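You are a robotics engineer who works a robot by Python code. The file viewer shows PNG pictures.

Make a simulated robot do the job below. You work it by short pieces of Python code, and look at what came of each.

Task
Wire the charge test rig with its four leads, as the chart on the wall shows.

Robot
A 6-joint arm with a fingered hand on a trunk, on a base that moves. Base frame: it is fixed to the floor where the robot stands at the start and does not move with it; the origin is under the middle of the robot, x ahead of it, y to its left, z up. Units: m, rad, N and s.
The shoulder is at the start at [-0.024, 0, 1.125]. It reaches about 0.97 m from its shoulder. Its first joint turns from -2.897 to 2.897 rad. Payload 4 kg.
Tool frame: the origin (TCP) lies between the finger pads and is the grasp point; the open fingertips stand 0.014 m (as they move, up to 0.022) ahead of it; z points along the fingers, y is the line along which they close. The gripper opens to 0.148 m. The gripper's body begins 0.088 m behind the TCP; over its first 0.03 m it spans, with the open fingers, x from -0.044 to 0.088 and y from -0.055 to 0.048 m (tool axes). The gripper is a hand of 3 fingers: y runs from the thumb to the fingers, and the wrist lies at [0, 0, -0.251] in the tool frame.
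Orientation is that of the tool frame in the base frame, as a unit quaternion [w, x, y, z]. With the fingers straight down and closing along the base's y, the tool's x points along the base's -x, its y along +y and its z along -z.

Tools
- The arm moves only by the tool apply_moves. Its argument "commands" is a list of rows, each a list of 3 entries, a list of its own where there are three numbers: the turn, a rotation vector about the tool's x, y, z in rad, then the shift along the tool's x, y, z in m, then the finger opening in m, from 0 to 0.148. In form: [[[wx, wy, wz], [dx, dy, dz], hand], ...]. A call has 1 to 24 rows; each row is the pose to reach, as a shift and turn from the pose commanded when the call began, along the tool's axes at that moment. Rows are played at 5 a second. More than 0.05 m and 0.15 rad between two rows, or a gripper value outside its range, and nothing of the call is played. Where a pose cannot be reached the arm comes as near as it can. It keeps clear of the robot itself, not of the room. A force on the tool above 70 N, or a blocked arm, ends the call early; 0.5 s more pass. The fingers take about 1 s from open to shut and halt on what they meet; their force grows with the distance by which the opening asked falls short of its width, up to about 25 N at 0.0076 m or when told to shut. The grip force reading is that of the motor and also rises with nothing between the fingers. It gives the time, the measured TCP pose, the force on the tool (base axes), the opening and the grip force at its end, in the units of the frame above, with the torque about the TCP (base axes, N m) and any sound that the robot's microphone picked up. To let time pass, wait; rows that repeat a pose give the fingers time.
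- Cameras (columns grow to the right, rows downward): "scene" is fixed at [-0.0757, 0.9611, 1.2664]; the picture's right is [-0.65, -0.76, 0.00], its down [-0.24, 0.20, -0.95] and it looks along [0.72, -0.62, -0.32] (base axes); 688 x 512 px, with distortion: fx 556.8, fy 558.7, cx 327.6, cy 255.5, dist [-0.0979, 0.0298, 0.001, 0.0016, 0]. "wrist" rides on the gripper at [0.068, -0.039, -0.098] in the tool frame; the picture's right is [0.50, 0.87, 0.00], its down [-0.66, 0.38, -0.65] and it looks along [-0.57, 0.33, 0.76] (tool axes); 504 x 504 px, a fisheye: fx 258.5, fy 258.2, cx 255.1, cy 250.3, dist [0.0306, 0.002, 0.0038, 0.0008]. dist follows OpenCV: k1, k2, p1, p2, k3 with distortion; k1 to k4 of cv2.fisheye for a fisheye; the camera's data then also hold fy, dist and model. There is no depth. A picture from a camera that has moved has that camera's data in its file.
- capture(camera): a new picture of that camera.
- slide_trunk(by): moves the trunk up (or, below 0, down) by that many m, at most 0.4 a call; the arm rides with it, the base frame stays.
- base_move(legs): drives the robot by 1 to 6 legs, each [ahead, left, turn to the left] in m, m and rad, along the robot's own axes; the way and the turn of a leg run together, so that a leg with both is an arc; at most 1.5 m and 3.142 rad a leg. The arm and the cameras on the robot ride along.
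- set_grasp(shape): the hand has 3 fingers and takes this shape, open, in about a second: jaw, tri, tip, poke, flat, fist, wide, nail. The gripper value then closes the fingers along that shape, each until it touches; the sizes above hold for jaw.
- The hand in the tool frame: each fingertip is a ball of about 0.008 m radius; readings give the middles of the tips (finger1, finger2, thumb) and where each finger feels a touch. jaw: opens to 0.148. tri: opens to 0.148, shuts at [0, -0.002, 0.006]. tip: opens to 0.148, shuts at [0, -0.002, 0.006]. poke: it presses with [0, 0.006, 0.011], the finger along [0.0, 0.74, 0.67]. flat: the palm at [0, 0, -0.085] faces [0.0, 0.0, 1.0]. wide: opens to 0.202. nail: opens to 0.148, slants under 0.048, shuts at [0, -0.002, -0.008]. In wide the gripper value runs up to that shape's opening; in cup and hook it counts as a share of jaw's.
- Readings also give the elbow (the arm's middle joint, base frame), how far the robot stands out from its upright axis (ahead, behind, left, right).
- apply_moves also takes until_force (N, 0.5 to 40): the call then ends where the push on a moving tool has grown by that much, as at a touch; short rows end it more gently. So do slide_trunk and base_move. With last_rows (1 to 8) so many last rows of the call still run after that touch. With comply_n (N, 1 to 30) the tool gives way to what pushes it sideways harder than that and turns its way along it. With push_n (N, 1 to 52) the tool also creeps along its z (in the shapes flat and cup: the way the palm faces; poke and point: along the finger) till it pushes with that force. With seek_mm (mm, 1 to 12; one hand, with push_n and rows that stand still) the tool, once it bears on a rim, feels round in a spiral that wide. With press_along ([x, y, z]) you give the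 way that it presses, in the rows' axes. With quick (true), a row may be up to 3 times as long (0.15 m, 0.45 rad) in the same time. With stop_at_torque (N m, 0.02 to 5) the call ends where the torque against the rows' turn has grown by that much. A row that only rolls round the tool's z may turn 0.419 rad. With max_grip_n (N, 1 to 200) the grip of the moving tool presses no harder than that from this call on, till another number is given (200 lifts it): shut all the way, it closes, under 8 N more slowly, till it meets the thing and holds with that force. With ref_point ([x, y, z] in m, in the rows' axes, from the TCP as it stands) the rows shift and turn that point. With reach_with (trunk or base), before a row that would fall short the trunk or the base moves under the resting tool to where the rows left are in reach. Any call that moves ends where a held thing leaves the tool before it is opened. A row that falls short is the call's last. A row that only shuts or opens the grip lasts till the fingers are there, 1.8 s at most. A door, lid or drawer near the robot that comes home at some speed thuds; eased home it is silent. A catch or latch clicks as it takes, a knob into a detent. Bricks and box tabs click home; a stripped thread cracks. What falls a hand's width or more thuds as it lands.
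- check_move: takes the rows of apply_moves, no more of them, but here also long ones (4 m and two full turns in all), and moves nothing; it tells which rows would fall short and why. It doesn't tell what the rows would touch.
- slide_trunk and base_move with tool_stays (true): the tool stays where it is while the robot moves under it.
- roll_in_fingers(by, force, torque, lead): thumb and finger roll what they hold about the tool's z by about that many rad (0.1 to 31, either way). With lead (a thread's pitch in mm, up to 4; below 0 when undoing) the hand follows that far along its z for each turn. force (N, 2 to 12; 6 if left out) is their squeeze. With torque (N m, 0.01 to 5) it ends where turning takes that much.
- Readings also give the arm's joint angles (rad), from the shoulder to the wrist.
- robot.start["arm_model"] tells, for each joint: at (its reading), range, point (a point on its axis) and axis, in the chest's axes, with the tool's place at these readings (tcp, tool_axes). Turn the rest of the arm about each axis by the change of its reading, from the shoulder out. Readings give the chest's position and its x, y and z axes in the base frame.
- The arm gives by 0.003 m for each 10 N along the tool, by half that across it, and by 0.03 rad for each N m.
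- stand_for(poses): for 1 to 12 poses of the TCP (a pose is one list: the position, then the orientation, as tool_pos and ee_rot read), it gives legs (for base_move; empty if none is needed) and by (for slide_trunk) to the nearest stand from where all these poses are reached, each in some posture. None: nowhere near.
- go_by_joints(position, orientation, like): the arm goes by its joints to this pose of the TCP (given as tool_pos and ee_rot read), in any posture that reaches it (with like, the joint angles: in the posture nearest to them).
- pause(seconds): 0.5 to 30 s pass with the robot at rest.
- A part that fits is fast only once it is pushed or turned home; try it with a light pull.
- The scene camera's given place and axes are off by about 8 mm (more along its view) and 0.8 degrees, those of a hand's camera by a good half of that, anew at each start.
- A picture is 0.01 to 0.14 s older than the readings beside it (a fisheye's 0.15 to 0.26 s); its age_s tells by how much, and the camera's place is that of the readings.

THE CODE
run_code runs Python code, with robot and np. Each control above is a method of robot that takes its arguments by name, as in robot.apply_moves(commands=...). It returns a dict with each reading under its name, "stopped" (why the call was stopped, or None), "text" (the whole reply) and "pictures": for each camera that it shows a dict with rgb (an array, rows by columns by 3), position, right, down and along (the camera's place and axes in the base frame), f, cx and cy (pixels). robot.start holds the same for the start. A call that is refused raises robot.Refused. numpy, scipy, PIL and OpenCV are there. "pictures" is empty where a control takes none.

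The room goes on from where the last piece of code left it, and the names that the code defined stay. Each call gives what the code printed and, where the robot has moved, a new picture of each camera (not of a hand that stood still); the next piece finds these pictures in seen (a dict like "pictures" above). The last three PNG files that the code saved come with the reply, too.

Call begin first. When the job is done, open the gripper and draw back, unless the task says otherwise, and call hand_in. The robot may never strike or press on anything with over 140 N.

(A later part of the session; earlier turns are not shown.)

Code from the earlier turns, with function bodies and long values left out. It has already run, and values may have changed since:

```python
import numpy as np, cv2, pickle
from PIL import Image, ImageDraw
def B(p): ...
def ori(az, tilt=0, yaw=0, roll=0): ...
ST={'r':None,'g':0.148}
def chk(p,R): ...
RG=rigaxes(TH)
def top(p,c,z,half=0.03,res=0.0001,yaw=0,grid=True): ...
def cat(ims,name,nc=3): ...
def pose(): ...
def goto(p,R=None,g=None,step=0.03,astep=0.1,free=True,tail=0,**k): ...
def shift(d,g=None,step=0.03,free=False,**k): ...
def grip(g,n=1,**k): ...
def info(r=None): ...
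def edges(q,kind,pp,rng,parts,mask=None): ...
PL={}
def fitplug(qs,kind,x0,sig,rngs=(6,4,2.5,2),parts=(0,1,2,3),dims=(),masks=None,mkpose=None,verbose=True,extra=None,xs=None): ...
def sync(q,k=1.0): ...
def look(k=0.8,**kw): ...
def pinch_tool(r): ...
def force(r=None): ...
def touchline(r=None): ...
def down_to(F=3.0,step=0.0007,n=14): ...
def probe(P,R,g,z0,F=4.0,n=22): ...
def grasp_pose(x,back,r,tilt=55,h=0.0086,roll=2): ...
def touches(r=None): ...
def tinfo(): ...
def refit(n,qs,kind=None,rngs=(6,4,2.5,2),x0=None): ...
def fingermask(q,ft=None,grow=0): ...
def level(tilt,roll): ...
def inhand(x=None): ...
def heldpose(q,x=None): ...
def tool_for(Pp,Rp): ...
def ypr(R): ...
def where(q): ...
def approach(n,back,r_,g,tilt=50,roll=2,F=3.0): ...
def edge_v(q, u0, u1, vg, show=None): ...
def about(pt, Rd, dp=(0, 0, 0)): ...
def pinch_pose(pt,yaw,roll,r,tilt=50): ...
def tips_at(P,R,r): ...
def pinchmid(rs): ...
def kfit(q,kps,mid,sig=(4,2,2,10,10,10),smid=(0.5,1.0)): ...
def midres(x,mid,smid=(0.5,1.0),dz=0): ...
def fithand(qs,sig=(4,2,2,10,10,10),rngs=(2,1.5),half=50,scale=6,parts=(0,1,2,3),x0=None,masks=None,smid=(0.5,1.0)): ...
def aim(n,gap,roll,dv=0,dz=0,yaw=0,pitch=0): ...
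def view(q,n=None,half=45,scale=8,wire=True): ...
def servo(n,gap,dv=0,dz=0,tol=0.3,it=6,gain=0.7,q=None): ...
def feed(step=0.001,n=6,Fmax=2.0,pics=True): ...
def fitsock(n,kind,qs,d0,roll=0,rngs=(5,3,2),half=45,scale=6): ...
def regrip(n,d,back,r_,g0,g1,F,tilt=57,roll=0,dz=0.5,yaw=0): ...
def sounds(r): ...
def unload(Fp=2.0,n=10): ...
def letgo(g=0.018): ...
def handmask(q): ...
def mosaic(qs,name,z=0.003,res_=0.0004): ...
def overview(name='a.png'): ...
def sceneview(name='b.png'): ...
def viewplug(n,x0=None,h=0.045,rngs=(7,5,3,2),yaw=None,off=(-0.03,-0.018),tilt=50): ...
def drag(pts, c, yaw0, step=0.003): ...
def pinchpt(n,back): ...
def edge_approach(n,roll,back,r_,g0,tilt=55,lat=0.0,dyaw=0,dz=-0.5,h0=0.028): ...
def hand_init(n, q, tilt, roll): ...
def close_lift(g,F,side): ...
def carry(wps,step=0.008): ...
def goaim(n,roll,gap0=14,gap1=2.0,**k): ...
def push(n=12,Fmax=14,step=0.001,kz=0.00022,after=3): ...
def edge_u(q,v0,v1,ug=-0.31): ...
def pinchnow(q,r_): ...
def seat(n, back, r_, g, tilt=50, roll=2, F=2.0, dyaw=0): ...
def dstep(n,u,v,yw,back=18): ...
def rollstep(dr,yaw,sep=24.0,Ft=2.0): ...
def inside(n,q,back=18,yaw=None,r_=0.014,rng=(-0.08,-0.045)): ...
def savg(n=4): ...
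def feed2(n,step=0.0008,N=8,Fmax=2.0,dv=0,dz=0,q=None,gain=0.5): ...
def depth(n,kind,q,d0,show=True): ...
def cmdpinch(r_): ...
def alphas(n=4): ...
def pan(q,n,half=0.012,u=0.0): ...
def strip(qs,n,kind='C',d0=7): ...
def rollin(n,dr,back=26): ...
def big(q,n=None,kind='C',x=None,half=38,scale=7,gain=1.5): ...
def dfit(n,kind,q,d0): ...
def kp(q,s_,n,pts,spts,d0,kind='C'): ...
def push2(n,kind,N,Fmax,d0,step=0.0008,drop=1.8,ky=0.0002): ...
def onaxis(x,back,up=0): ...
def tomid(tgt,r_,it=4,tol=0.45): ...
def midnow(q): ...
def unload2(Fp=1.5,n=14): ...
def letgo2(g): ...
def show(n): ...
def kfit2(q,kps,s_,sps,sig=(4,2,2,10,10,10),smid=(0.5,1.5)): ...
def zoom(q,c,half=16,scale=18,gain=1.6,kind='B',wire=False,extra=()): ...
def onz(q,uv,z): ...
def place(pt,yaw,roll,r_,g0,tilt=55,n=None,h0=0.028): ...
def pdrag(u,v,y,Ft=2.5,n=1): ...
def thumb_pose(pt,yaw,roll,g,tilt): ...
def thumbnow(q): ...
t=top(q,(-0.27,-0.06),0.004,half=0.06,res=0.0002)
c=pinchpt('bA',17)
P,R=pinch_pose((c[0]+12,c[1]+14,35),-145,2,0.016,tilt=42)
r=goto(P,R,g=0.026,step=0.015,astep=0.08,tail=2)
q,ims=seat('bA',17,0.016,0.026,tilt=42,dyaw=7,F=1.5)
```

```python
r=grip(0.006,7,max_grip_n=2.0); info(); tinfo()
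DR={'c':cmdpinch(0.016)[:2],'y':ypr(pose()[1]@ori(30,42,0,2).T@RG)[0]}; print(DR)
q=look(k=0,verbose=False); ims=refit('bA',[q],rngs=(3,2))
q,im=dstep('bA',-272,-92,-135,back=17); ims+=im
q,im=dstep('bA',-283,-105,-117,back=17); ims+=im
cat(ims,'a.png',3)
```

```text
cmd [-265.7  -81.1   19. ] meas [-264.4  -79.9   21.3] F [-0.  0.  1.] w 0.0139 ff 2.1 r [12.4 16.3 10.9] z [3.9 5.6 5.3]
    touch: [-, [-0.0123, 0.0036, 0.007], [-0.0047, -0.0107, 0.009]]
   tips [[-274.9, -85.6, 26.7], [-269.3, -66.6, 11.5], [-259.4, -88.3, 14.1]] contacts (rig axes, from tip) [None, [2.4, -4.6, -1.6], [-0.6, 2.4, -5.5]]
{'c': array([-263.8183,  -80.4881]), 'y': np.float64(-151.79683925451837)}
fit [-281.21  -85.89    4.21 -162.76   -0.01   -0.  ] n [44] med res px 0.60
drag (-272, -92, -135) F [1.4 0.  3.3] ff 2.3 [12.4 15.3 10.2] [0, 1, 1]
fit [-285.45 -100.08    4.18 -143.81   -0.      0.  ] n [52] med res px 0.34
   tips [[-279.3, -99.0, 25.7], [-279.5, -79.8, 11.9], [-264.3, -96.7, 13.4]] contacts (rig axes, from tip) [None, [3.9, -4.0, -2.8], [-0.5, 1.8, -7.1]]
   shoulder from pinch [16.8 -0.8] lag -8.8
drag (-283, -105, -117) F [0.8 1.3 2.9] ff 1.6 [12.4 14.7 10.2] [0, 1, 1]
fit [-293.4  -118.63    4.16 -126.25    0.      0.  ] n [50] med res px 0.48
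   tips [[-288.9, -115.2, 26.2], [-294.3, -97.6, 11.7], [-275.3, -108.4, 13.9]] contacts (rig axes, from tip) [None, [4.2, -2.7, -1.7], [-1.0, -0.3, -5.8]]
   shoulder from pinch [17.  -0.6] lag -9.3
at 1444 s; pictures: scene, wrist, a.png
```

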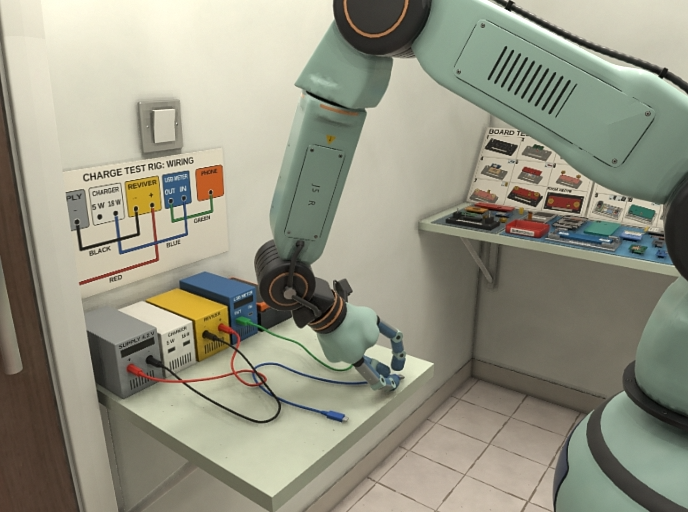

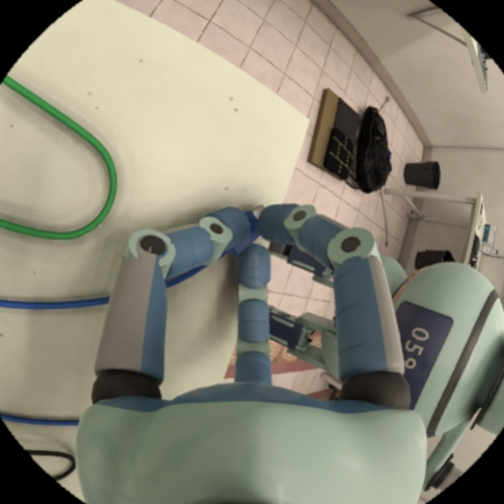

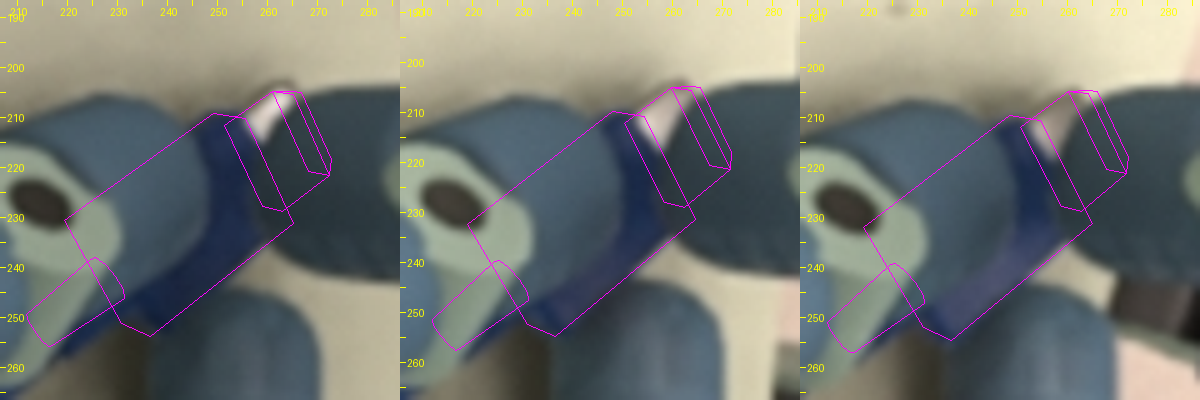

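```python
ims=[]
for u,v,y in [(-297,-122,-97),(-306,-140,-78),(-307,-112,-78)]:
    q,im=dstep('bA',u,v,y,back=17); ims+=im
    if force()[2]>3.5: shift((0,0,0.0006),tail=1)
print(edge_u(q,-0.19,-0.16), pinchpt('bA',18))
cat(ims,'a.png',3)
```

```text
drag (-297, -122, -97) F [1.  2.4 5.4] ff 2.5 [12.4 16.9 10.2] [0, 1, 1]
fit [-301.96 -137.38    4.15 -108.39   -0.      0.  ] n [49] med res px 0.52
   tips [[-296.8, -133.2, 25.9], [-309.3, -117.2, 10.2], [-286.3, -122.2, 13.6]] contacts (rig axes, from tip) [None, [6.6, -2.3, -1.2], [-1.5, -0.4, -6.7]]
   shoulder from pinch [17.5 -0.4] lag -11.4
drag (-306, -140, -78) F [-0.5  1.9  4.2] ff 2.1 [12.4 16.9 10.9] [0, 1, 1]
fit [-303.13 -155.97    4.14  -86.54    0.      0.01] n [54] med res px 0.57
   tips [[-300.7, -152.4, 25.7], [-318.0, -141.3, 10.3], [-294.0, -137.7, 13.8]] contacts (rig axes, from tip) [None, [8.0, 0.8, -0.5], [-1.4, -1.4, -6.9]]
   shoulder from pinch [15.  -0.4] lag -8.5
drag (-307, -112, -78) F [-0.7 -1.1  1.8] ff 2.3 [12.4 14.7 10.9] [0, 1, 1]
fit [-307.31 -131.66    4.16  -92.67    0.      0.  ] n [49] med res px 0.64
   tips [[-302.2, -125.4, 26.4], [-317.5, -115.4, 11.7], [-295.4, -110.8, 14.5]] contacts (rig axes, from tip) [None, [5.2, -0.2, -1.1], [-1.8, -1.3, -8.9]]
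   shoulder from pinch [17.9 -0.7] lag -14.7
[-311.8 -311.3 -311.4 -311.4] [-306.4743 -113.6806]
at 1453 s; pictures: scene, wrist, a.png
```

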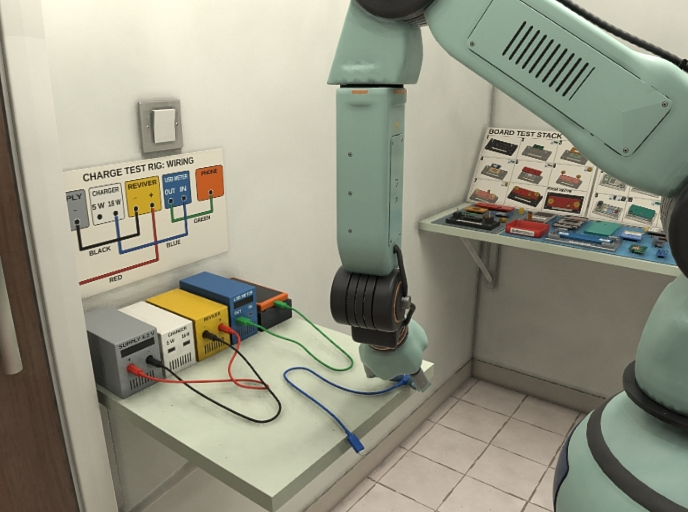

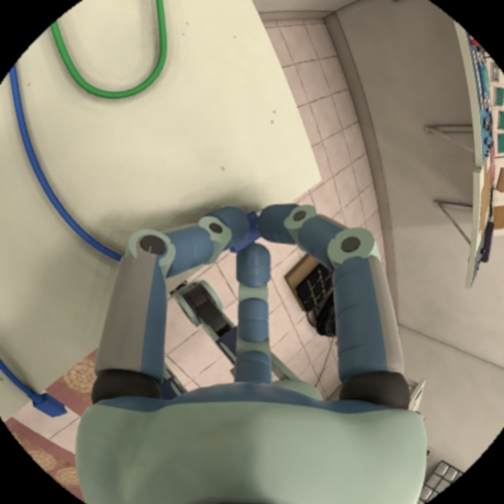

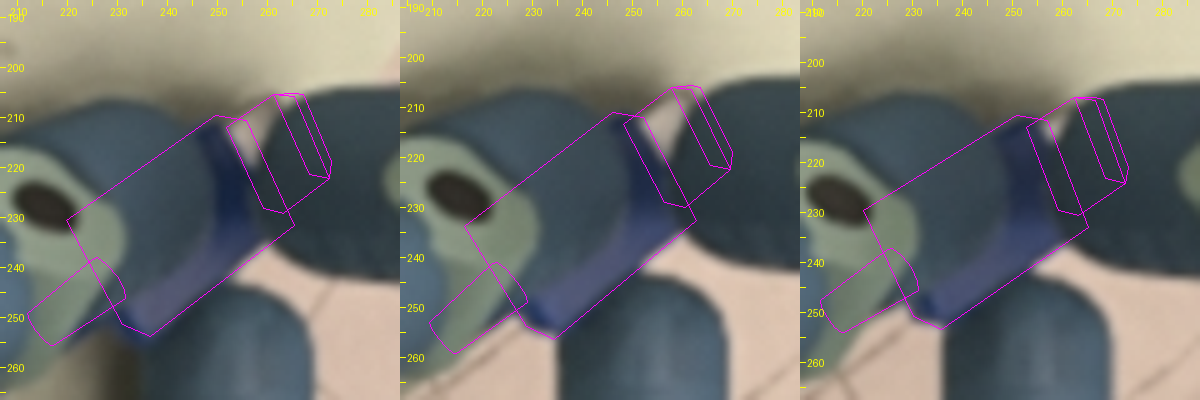

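```python
ims=[]
for u,v,y in [(-307,-116,-95),(-307,-118,-110)]:
    q,im=dstep('bA',u,v,y,back=17); ims+=im
print(edge_u(q,-0.19,-0.16), pinchpt('bA',18))
r=grip(0.017,6); info(); tinfo()
q=look(k=0,verbose=False); ims+=refit('bA',[q],rngs=(6,4,3,2))
print(edge_u(q,-0.19,-0.16), pinchpt('bA',18))
cat(ims,'a.png',3)
```

```text
drag (-307, -116, -95) F [-0.5 -0.2  0.1] ff 2.2 [12.4 15.6 10.9] [0, 1, 1]
fit [-313.22 -134.4     4.2  -112.34    0.01   -0.  ] n [42] med res px 0.33
   tips [[-306.7, -129.3, 27.4], [-319.1, -114.2, 13.1], [-295.9, -117.3, 15.5]] contacts (rig axes, from tip) [None, [7.2, -2.3, -3.1], [-1.8, -0.2, -7.7]]
   shoulder from pinch [18.5 -0.4] lag -17.3
drag (-307, -118, -110) F [-0.5  2.1  3. ] ff 2.4 [12.4 14.5 10. ] [0, 1, 1]
fit [-314.19 -132.7     4.2  -120.58    0.     -0.  ] n [47] med res px 0.30
   tips [[-309.8, -130.8, 26.3], [-316.8, -113.3, 12.7], [-297.2, -123.1, 14.1]] contacts (rig axes, from tip) [None, [4.1, -3.0, -2.3], [-2.1, 2.4, -7.4]]
   shoulder from pinch [16.2 -0.3] lag -10.6
[-311.5 -311.5 -311.9 -312.1] [-305.0353 -117.2008]
cmd [-308.  -119.7   20.2] meas [-305.5 -120.3   20. ] F [-0.2  0.1  1.2] w 0.0173 ff 0.9 r [13.1 14.5 16. ] z [4.7 5.4 4.6]
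   tips [[-309.8, -132.5, 25.3], [-316.2, -114.4, 10.7], [-291.1, -122.7, 11.9]] contacts (rig axes, from tip) [None, None, None]
fit [-313.55 -130.47    4.15 -127.49    0.01    0.  ] n [54] med res px 0.53
[-310.3 -310.4 -310.6 -310.6] [-302.5945 -116.1884]
at 1458 s; pictures: scene, wrist, a.png
```

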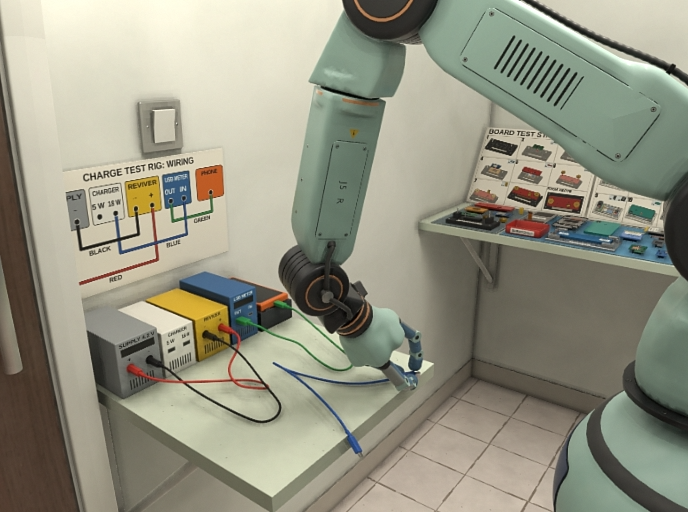

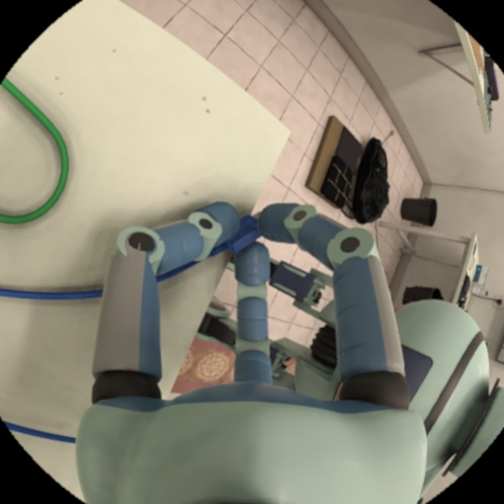

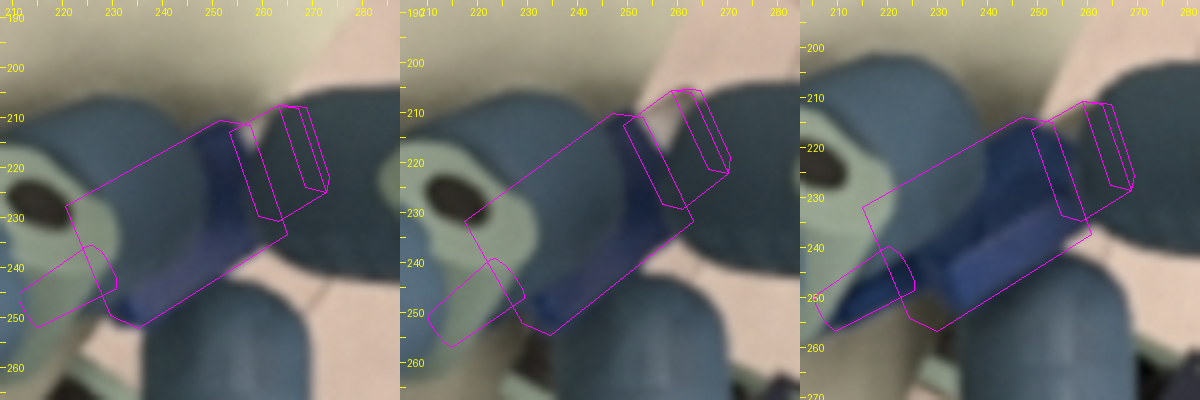

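```python
s=savg(4)
Image.fromarray(s['rgb'][330:480,250:450]).resize((1200,900),Image.BICUBIC).save('b.png')
cat([zoom(q,(240,232),half=40,scale=10,gain=2.0)],'a.png',1)
```

```text
at 1458 s; pictures: b.png, a.png
```

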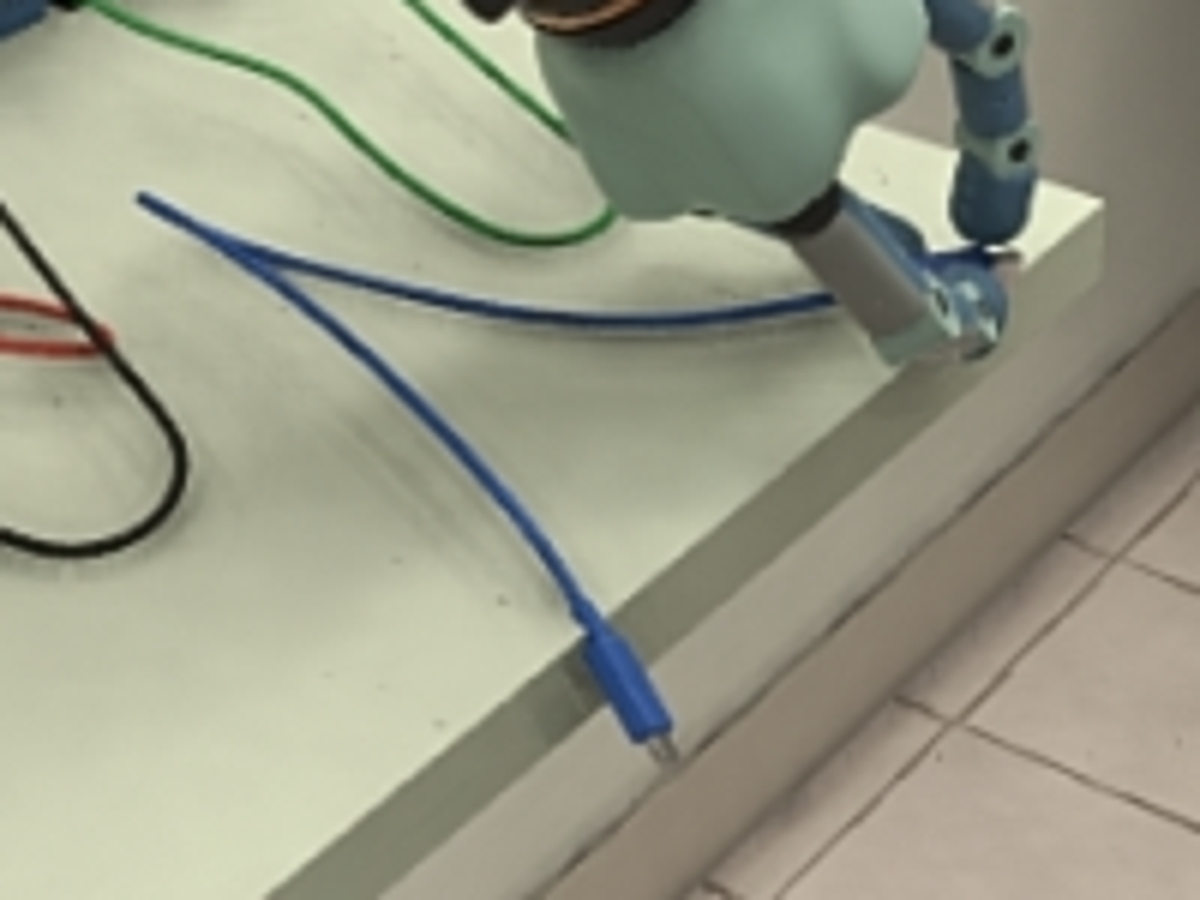

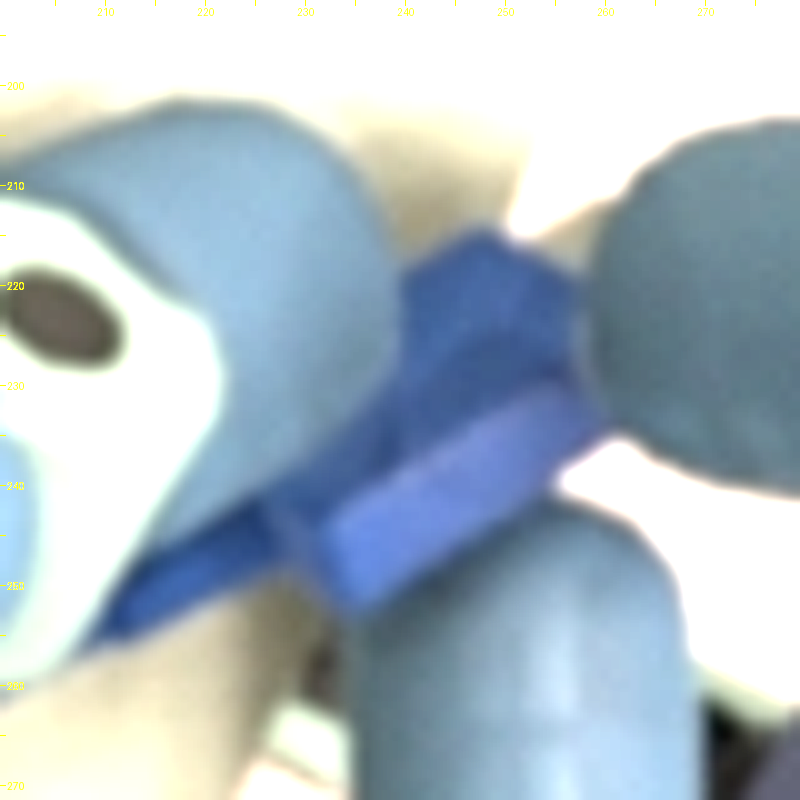

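```python
r=grip(0.012,5,max_grip_n=1.5); info(); tinfo()
ims=[]; ss=[]
for u,v,y in [(-290,-112,-120),(-268,-104,-135)]:
    r=drag([(u,v,y)],DR['c'],DR['y']); DR.update(c=np.array([u,v]),y=y)
    q=look(k=0,verbose=False); tinfo(); ims.append(zoom(q,(240,232),half=40,scale=6,gain=1.5))
    s=savg(1); ss.append(np.array(Image.fromarray(s['rgb'][330:480,230:450]).resize((660,450),Image.BICUBIC)))
cat(ims,'a.png',2); cat(ss,'b.png',2)
```

```text
cmd [-308.  -119.7   20.2] meas [-305.6 -120.3   20. ] F [-0.   0.   0.4] w 0.0137 ff 1.3 r [11.5 13.7 14.6] z [5.4 5.2 4.8]
    touch: [-, [-0.006, 0.0015, 0.0058], [-0.0055, -0.0092, 0.0052]]
   tips [[-310.9, -131.2, 23.6], [-316.2, -115.0, 11.4], [-292.7, -122.5, 11.8]] contacts (rig axes, from tip) [None, [6.6, -4.4, 1.2], [-6.4, 3.6, -1.8]]
drag (-290, -112, -120) F [ 0.   0.  -0.8] ff 0.6 [11.4 13.6 13.7] [0, 1, 1]
   tips [[-296.9, -121.9, 25.5], [-300.5, -104.6, 13.0], [-279.7, -116.8, 13.7]] contacts (rig axes, from tip) [None, [6.5, -6.0, 1.0], [-6.5, 5.3, -1.2]]
drag (-268, -104, -135) F [ 0.7 -0.6 -0.2] ff 0.5 [11.6 12.5 13.7] [0, 1, 1]
   tips [[-276.7, -113.9, 26.6], [-274.7, -97.7, 13.8], [-258.1, -113.5, 14.9]] contacts (rig axes, from tip) [None, [3.7, -5.8, 1.0], [-4.5, 5.1, -0.6]]
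at 1464 s; pictures: scene, wrist, a.png, b.png
```

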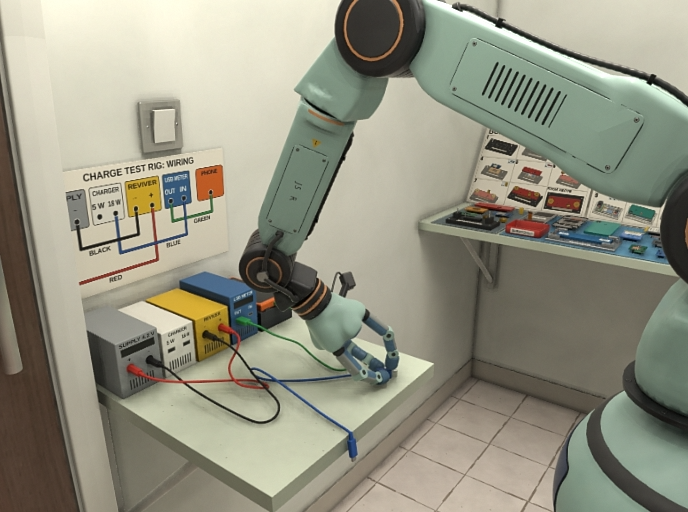

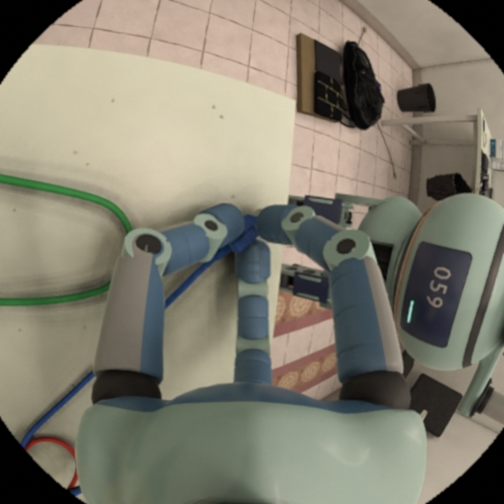

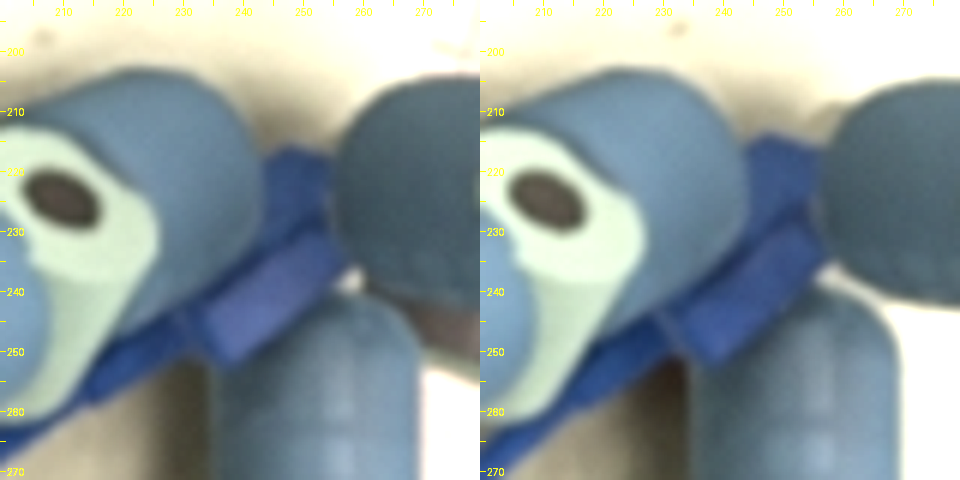

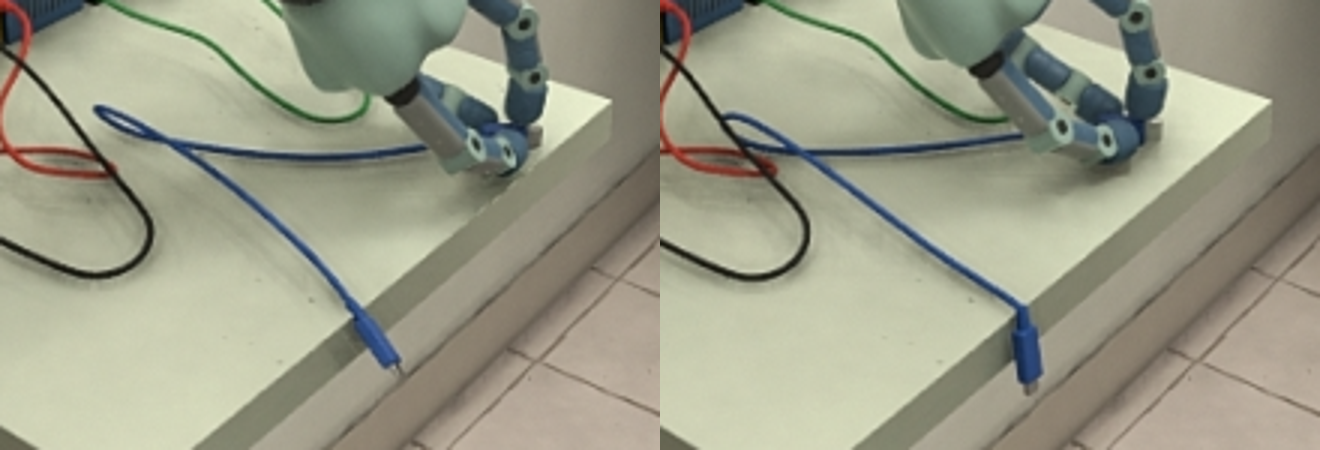

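```python
r=drag([(-258,-104,-140)],DR['c'],DR['y'])
r=shift((0,0,-0.002),tail=2); info()
for g in (0.018,0.024,0.034):
    r=grip(g,3)
info(); tinfo()
q=look(k=0,verbose=False); s=savg(2)
cat([zoom(q,(240,232),half=50,scale=6,gain=1.3)],'a.png',1)
Image.fromarray(s['rgb'][330:480,200:450]).resize((1250,750),Image.BICUBIC).save('b.png')
```

```text
drag (-258, -104, -140) F [-0.5  0.6  0.3] ff 0.6 [11.6 12.5 13.7] [0, 1, 1]
cmd [-259.7 -105.    18.2] meas [-258.2 -105.2   18.7] F [ 0.4 -0.3  1. ] w 0.0104 ff 0.5 r [11.6 12.2 12.8] z [5.3 6.6 5.7]
    touch: [[0.0056, 0.0037, 0.0105], [-0.0071, -0.0005, 0.0057], [-0.0036, -0.0081, 0.006]]
cmd [-259.7 -105.    18.2] meas [-258.8 -104.9   22.3] F [-1.2  0.1  6.7] w 0.0363 ff 1.3 r [24.2 26.4 25.2] z [4.4 4.5 4.8]
    touch: [-, [-0.023, 0.0097, 0.0139], [-0.0051, -0.027, 0.015]]
   tips [[-275.2, -118.0, 35.2], [-269.1, -83.4, 10.0], [-239.8, -118.0, 11.2]] contacts (rig axes, from tip) [None, [-0.6, -5.6, -8.9], [-2.6, -1.3, -11.2]]
at 1469 s; pictures: scene, wrist, a.png, b.png
```

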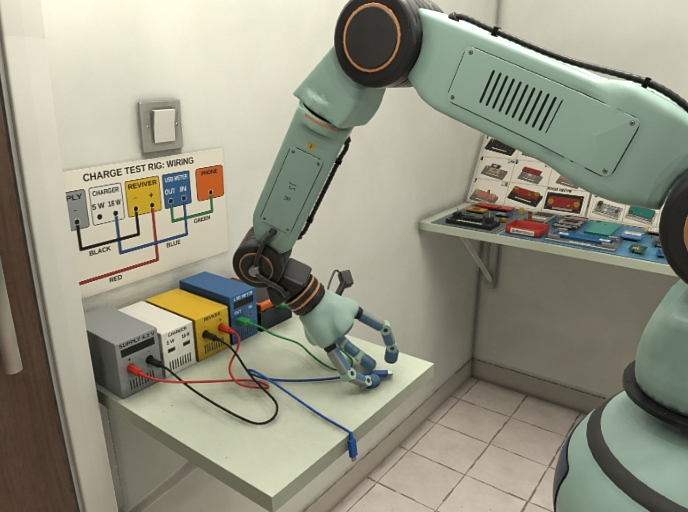

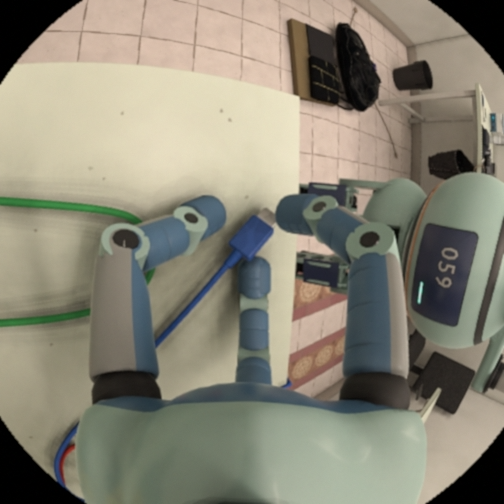

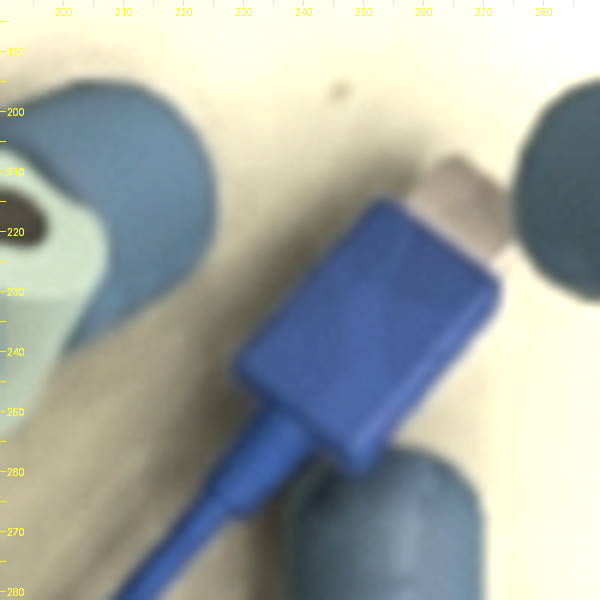

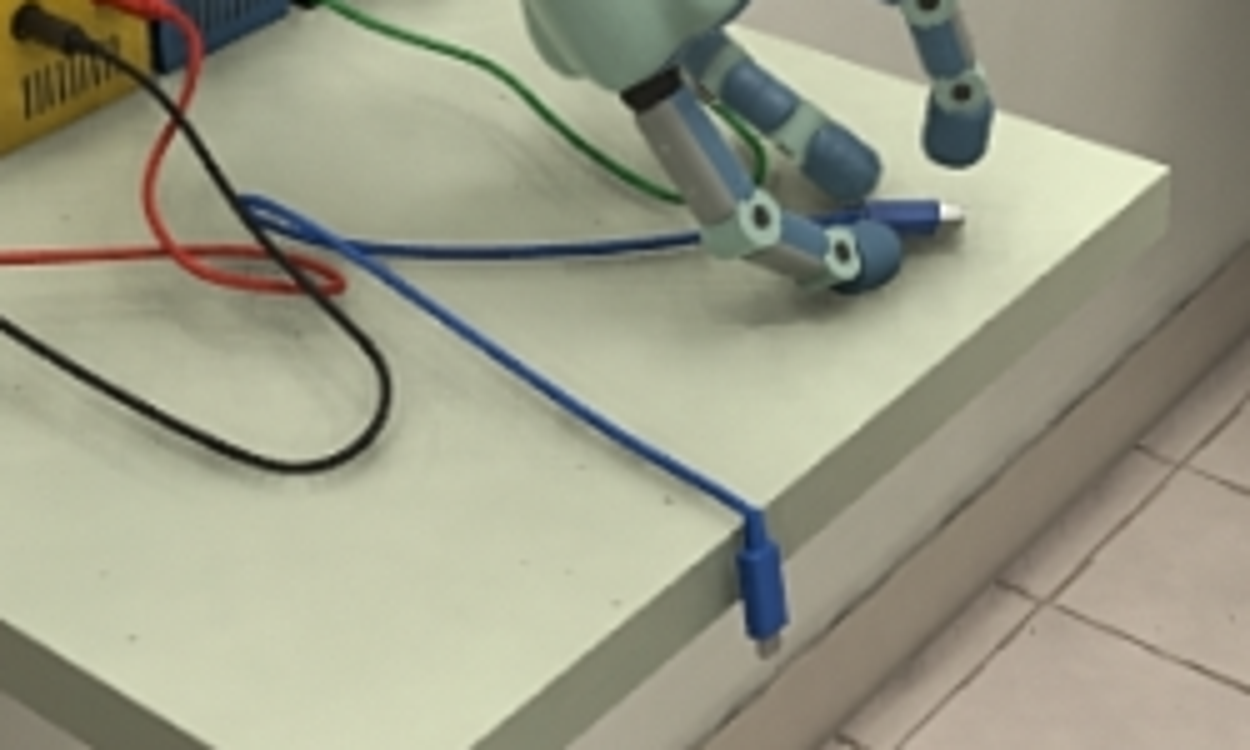

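```python
r=shift((0,0,0.035),step=0.006,tail=1)
r=goto(B((-0.26,-0.10,0.09)),ori(30,42,-90,0),g=0.034,step=0.02,astep=0.1,tail=0)
r=goto(B((-0.23,-0.08,0.10)),ori(30,42,-30,0),g=0.034,step=0.02,astep=0.1,tail=2)
q=look(); s=savg(2)
cat([top(q,(-0.19,-0.02),0.002,half=0.16,res=0.0004)],'a.png',1)
Image.fromarray(s['rgb'][330:480,200:450]).resize((1250,750),Image.BICUBIC).save('b.png')
```

```text
STOPPED stopped in row 3: the held thing left the tool; the commanded pose is now the measured one
loc 802 0 marks, res 0.00 shift [0. 0. 0.] [0. 0. 0.] tcp [-231.4  -81.3  100. ] cmd [-230.4  -80.2  100.1]
at 1475 s; pictures: scene, wrist, a.png, b.png
```

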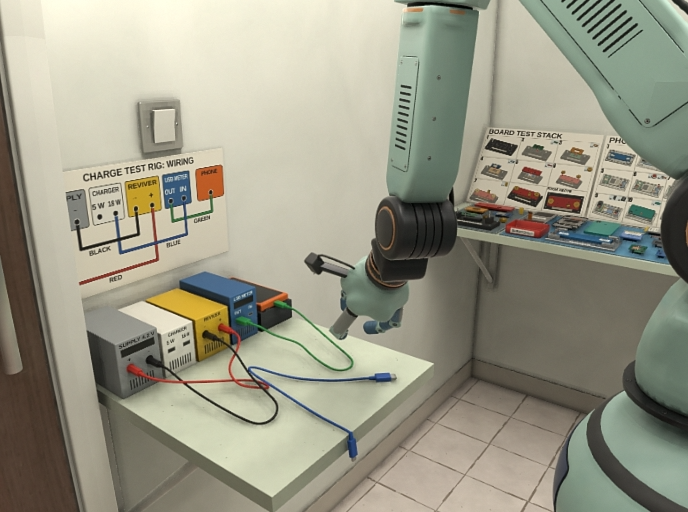

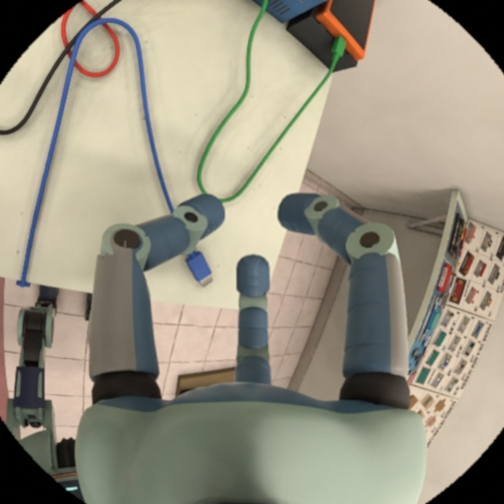

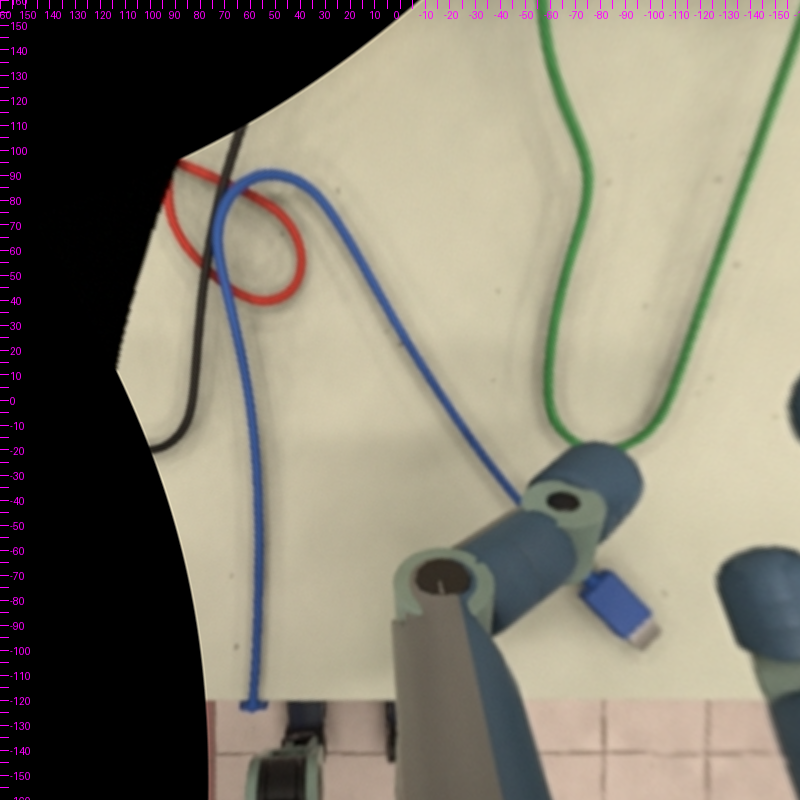

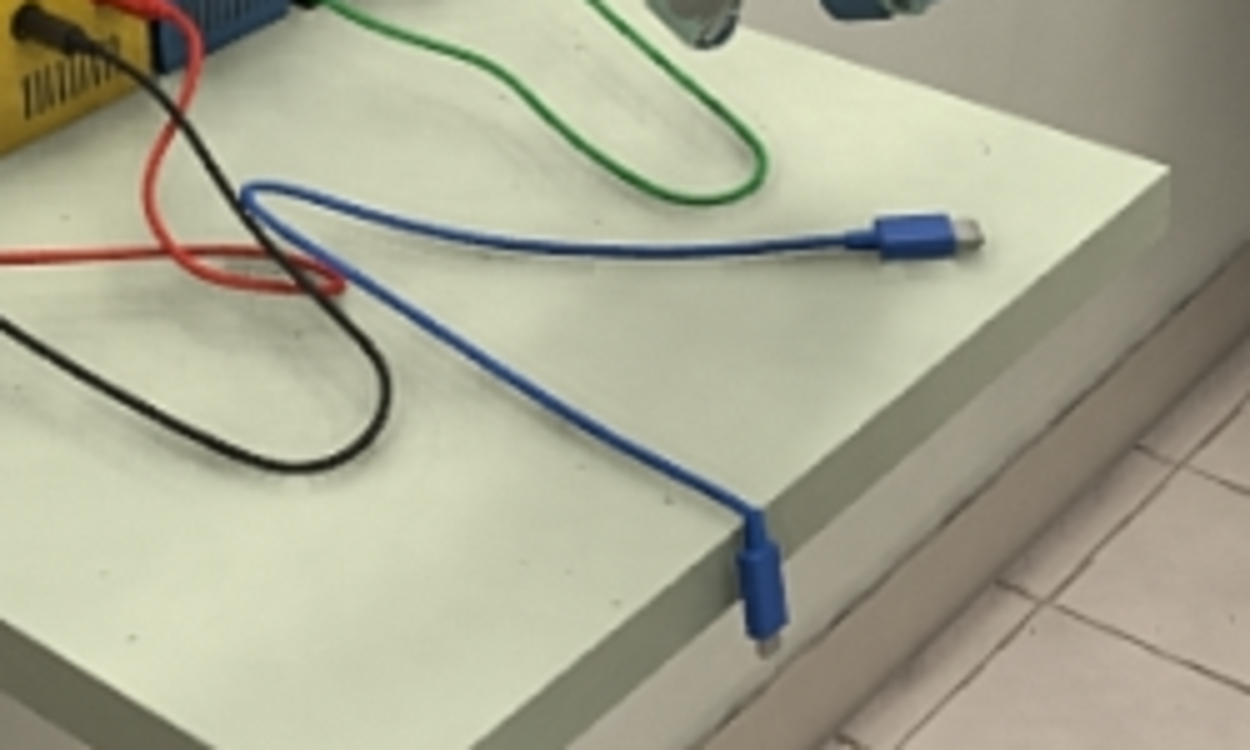

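```python
a,ims=viewplug('bA',x0=np.array([-283,-112,4.2,-138,0,0]),yaw=-130,tilt=48,h=0.04,off=(-0.02,-0.012))
q,im=seat('bA',18,0.016,0.024,tilt=50,dyaw=2,F=1.5); ims+=im
r=grip(0.018,4,max_grip_n=2.0); info()
down_to(1.5,step=0.0005); tinfo()
r=grip(0.0135,4,max_grip_n=2.0); info()
down_to(1.5,step=0.0005); tinfo()
q=look(k=0,verbose=False); ims+=refit('bA',[q],rngs=(3,2))
cat(ims,'a.png',3)
```

```text
loc 805 0 marks, res 0.00 shift [0. 0. 0.] [0. 0. 0.] tcp [-271.6  -79.9   40.8] cmd [-271.2  -79.7   40.1]
fit [-279.82 -112.95    4.18 -135.97   -0.03    0.01] n [68] med res px 0.12
fit [-279.93 -112.97    4.16 -135.72   -0.02   -0.  ] n [83] med res px 0.17
fit [-278.52 -113.23    4.12 -135.79   -0.02    0.  ] n [86] med res px 0.21
   err [ 0.6 -0. ]
cmd [-266.8 -100.7   20.4] meas [-266.4  -99.2   21.2] F [ 0.3 -0.4  1.7] w 0.0226 ff 0.1 r [19.3 19.6 20.4] z [5.9 6.3 5.2]
    touch: [-, [-0.0243, 0.0095, 0.011], [-0.0052, -0.0216, 0.015]]
   tips [[-278.5, -111.1, 32.2], [-276.9, -86.8, 8.6], [-251.6, -110.1, 11.0]] contacts (rig axes, from tip) [None, [-2.3, 2.6, -7.8], [-3.8, -2.0, -10.5]]
fit [-279.36 -112.67    4.17 -135.57   -0.01   -0.  ] n [89] med res px 0.17
   err [ 0.1 -0. ]
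cmd [-266.8 -100.7   20.4] meas [-267.2  -99.8   21. ] F [-0.1 -0.1  0.1] w 0.0192 ff 1.5 r [15.8 16.9 17. ] z [4.6 4.7 6.2]
    touch: [-, [-0.0123, 0.0018, 0.0067], [-0.0051, -0.0122, 0.0071]]
cmd [-266.8 -100.7   18.9] meas [-266.8 -100.2   19.1] F [ 0.1 -0.9  2.2] w 0.0177 ff 0.4 r [16.3 16.5 16.8] z [6.3 5.6 5.7]
    touch: [-, [-0.0132, 0.0052, 0.008], [-0.0042, -0.0137, 0.0108]]
   tips [[-277.6, -111.1, 27.6], [-276.8, -89.9, 9.1], [-255.3, -109.4, 9.3]] contacts (rig axes, from tip) [None, [1.9, -3.3, -2.4], [-5.1, 1.0, -4.7]]
cmd [-266.8 -100.7   18.9] meas [-266.6 -100.1   19. ] F [ 0.2 -0.2  2.3] w 0.0159 ff 2.0 r [14.4 16.5 15.3] z [4.4 5.6 6.4]
    touch: [-, [-0.0107, 0.0031, 0.0075], [-0.0042, -0.013, 0.0088]]
cmd [-266.8 -100.7   18.4] meas [-266.2 -100.2   18.9] F [ 0.2 -0.7  3.5] w 0.0159 ff 2.7 r [14.4 16.5 15.3] z [4.4 5.6 6.4]
    touch: [-, [-0.0106, 0.0024, 0.0068], [-0.0036, -0.0144, 0.0099]]
   tips [[-275.1, -109.1, 27.1], [-276.2, -89.9, 8.9], [-256.4, -109.9, 9.7]] contacts (rig axes, from tip) [None, [4.8, -5.5, -0.8], [-2.4, 1.3, -4.7]]
fit [-279.03 -113.55    4.18 -135.24    0.01    0.01] n [63] med res px 0.31
at 1490 s; pictures: scene, wrist, a.png
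```

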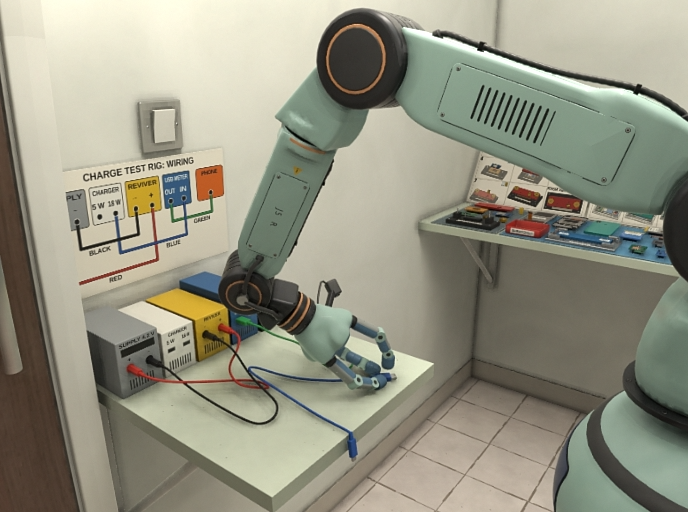

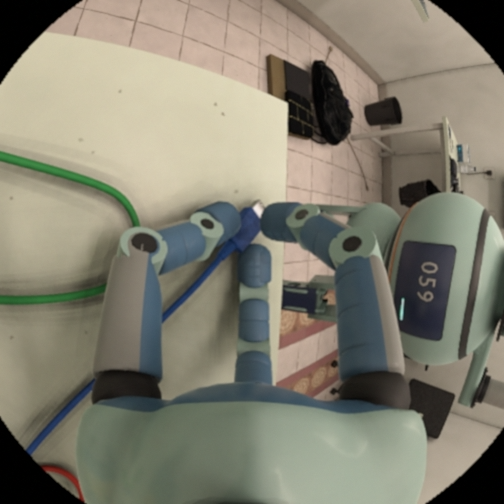

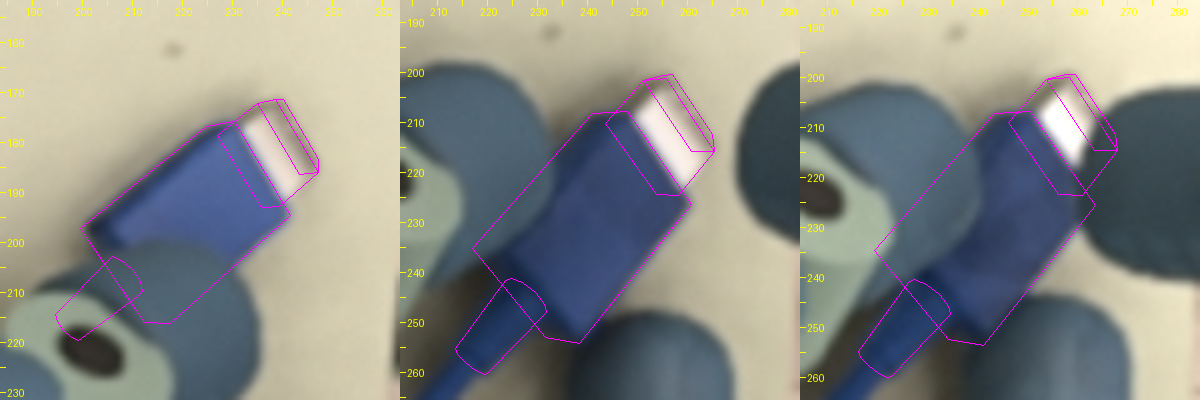

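```python
DR={'c':cmdpinch(0.016)[:2],'y':ypr(pose()[1]@ori(30,50,0,2).T@RG)[0]}; print(DR)
ims=[]
for u,v,y in [(-278,-113,-124),(-290,-125,-114),(-301,-136,-106)]:
    q,im=dstep('bA',u,v,y,back=18); ims+=im
    e=force()[2]-2.5
    if abs(e)>1.0: shift((0,0,float(np.clip(e*0.0003,-0.0006,0.0008))),tail=1)
print(edge_u(q,-0.195,-0.17), pinchpt('bA',18))
cat(ims,'a.png',3)
```

```text
{'c': array([-266.1487, -100.5495]), 'y': np.float64(-133.71677253743613)}
drag (-278, -113, -124) F [0.5 0.8 2.4] ff 2.3 [14.4 16.5 15.3] [0, 1, 1]
fit [-289.06 -127.95    4.14 -124.36   -0.      0.01] n [66] med res px 0.23
   tips [[-285.0, -122.2, 27.6], [-289.2, -103.3, 9.5], [-266.4, -119.1, 9.7]] contacts (rig axes, from tip) [None, [4.2, -3.4, -1.2], [-3.3, 0.3, -4.1]]
   shoulder from pinch [18.1 -0.5] lag -0.4
drag (-290, -125, -114) F [0.  0.1 0.3] ff 1.9 [14.4 16.5 15.7] [0, 1, 1]
fit [-298.1  -142.68    4.18 -115.38    0.      0.  ] n [67] med res px 0.23
   tips [[-295.4, -136.4, 28.2], [-302.9, -118.7, 10.0], [-277.4, -130.7, 10.0]] contacts (rig axes, from tip) [None, [5.4, -3.0, -1.6], [-5.1, 2.7, -1.3]]
   shoulder from pinch [17.9 -0.1] lag -1.4
drag (-301, -136, -106) F [1.6 1.2 4.4] ff 2.9 [14.4 16.5 15.3] [0, 1, 1]
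fit [-306.5  -151.3     4.13 -106.71   -0.01    0.  ] n [69] med res px 0.30
   tips [[-303.5, -144.9, 27.1], [-313.3, -128.3, 9.0], [-286.5, -136.4, 9.9]] contacts (rig axes, from tip) [None, [5.5, -3.0, -0.6], [-4.8, -0.1, -4.4]]
   shoulder from pinch [17.6 -0.6] lag -0.7
[-316.9 -316.8 -311.8 -316.9] [-301.3206 -134.0625]
at 1496 s; pictures: scene, wrist, a.png
```

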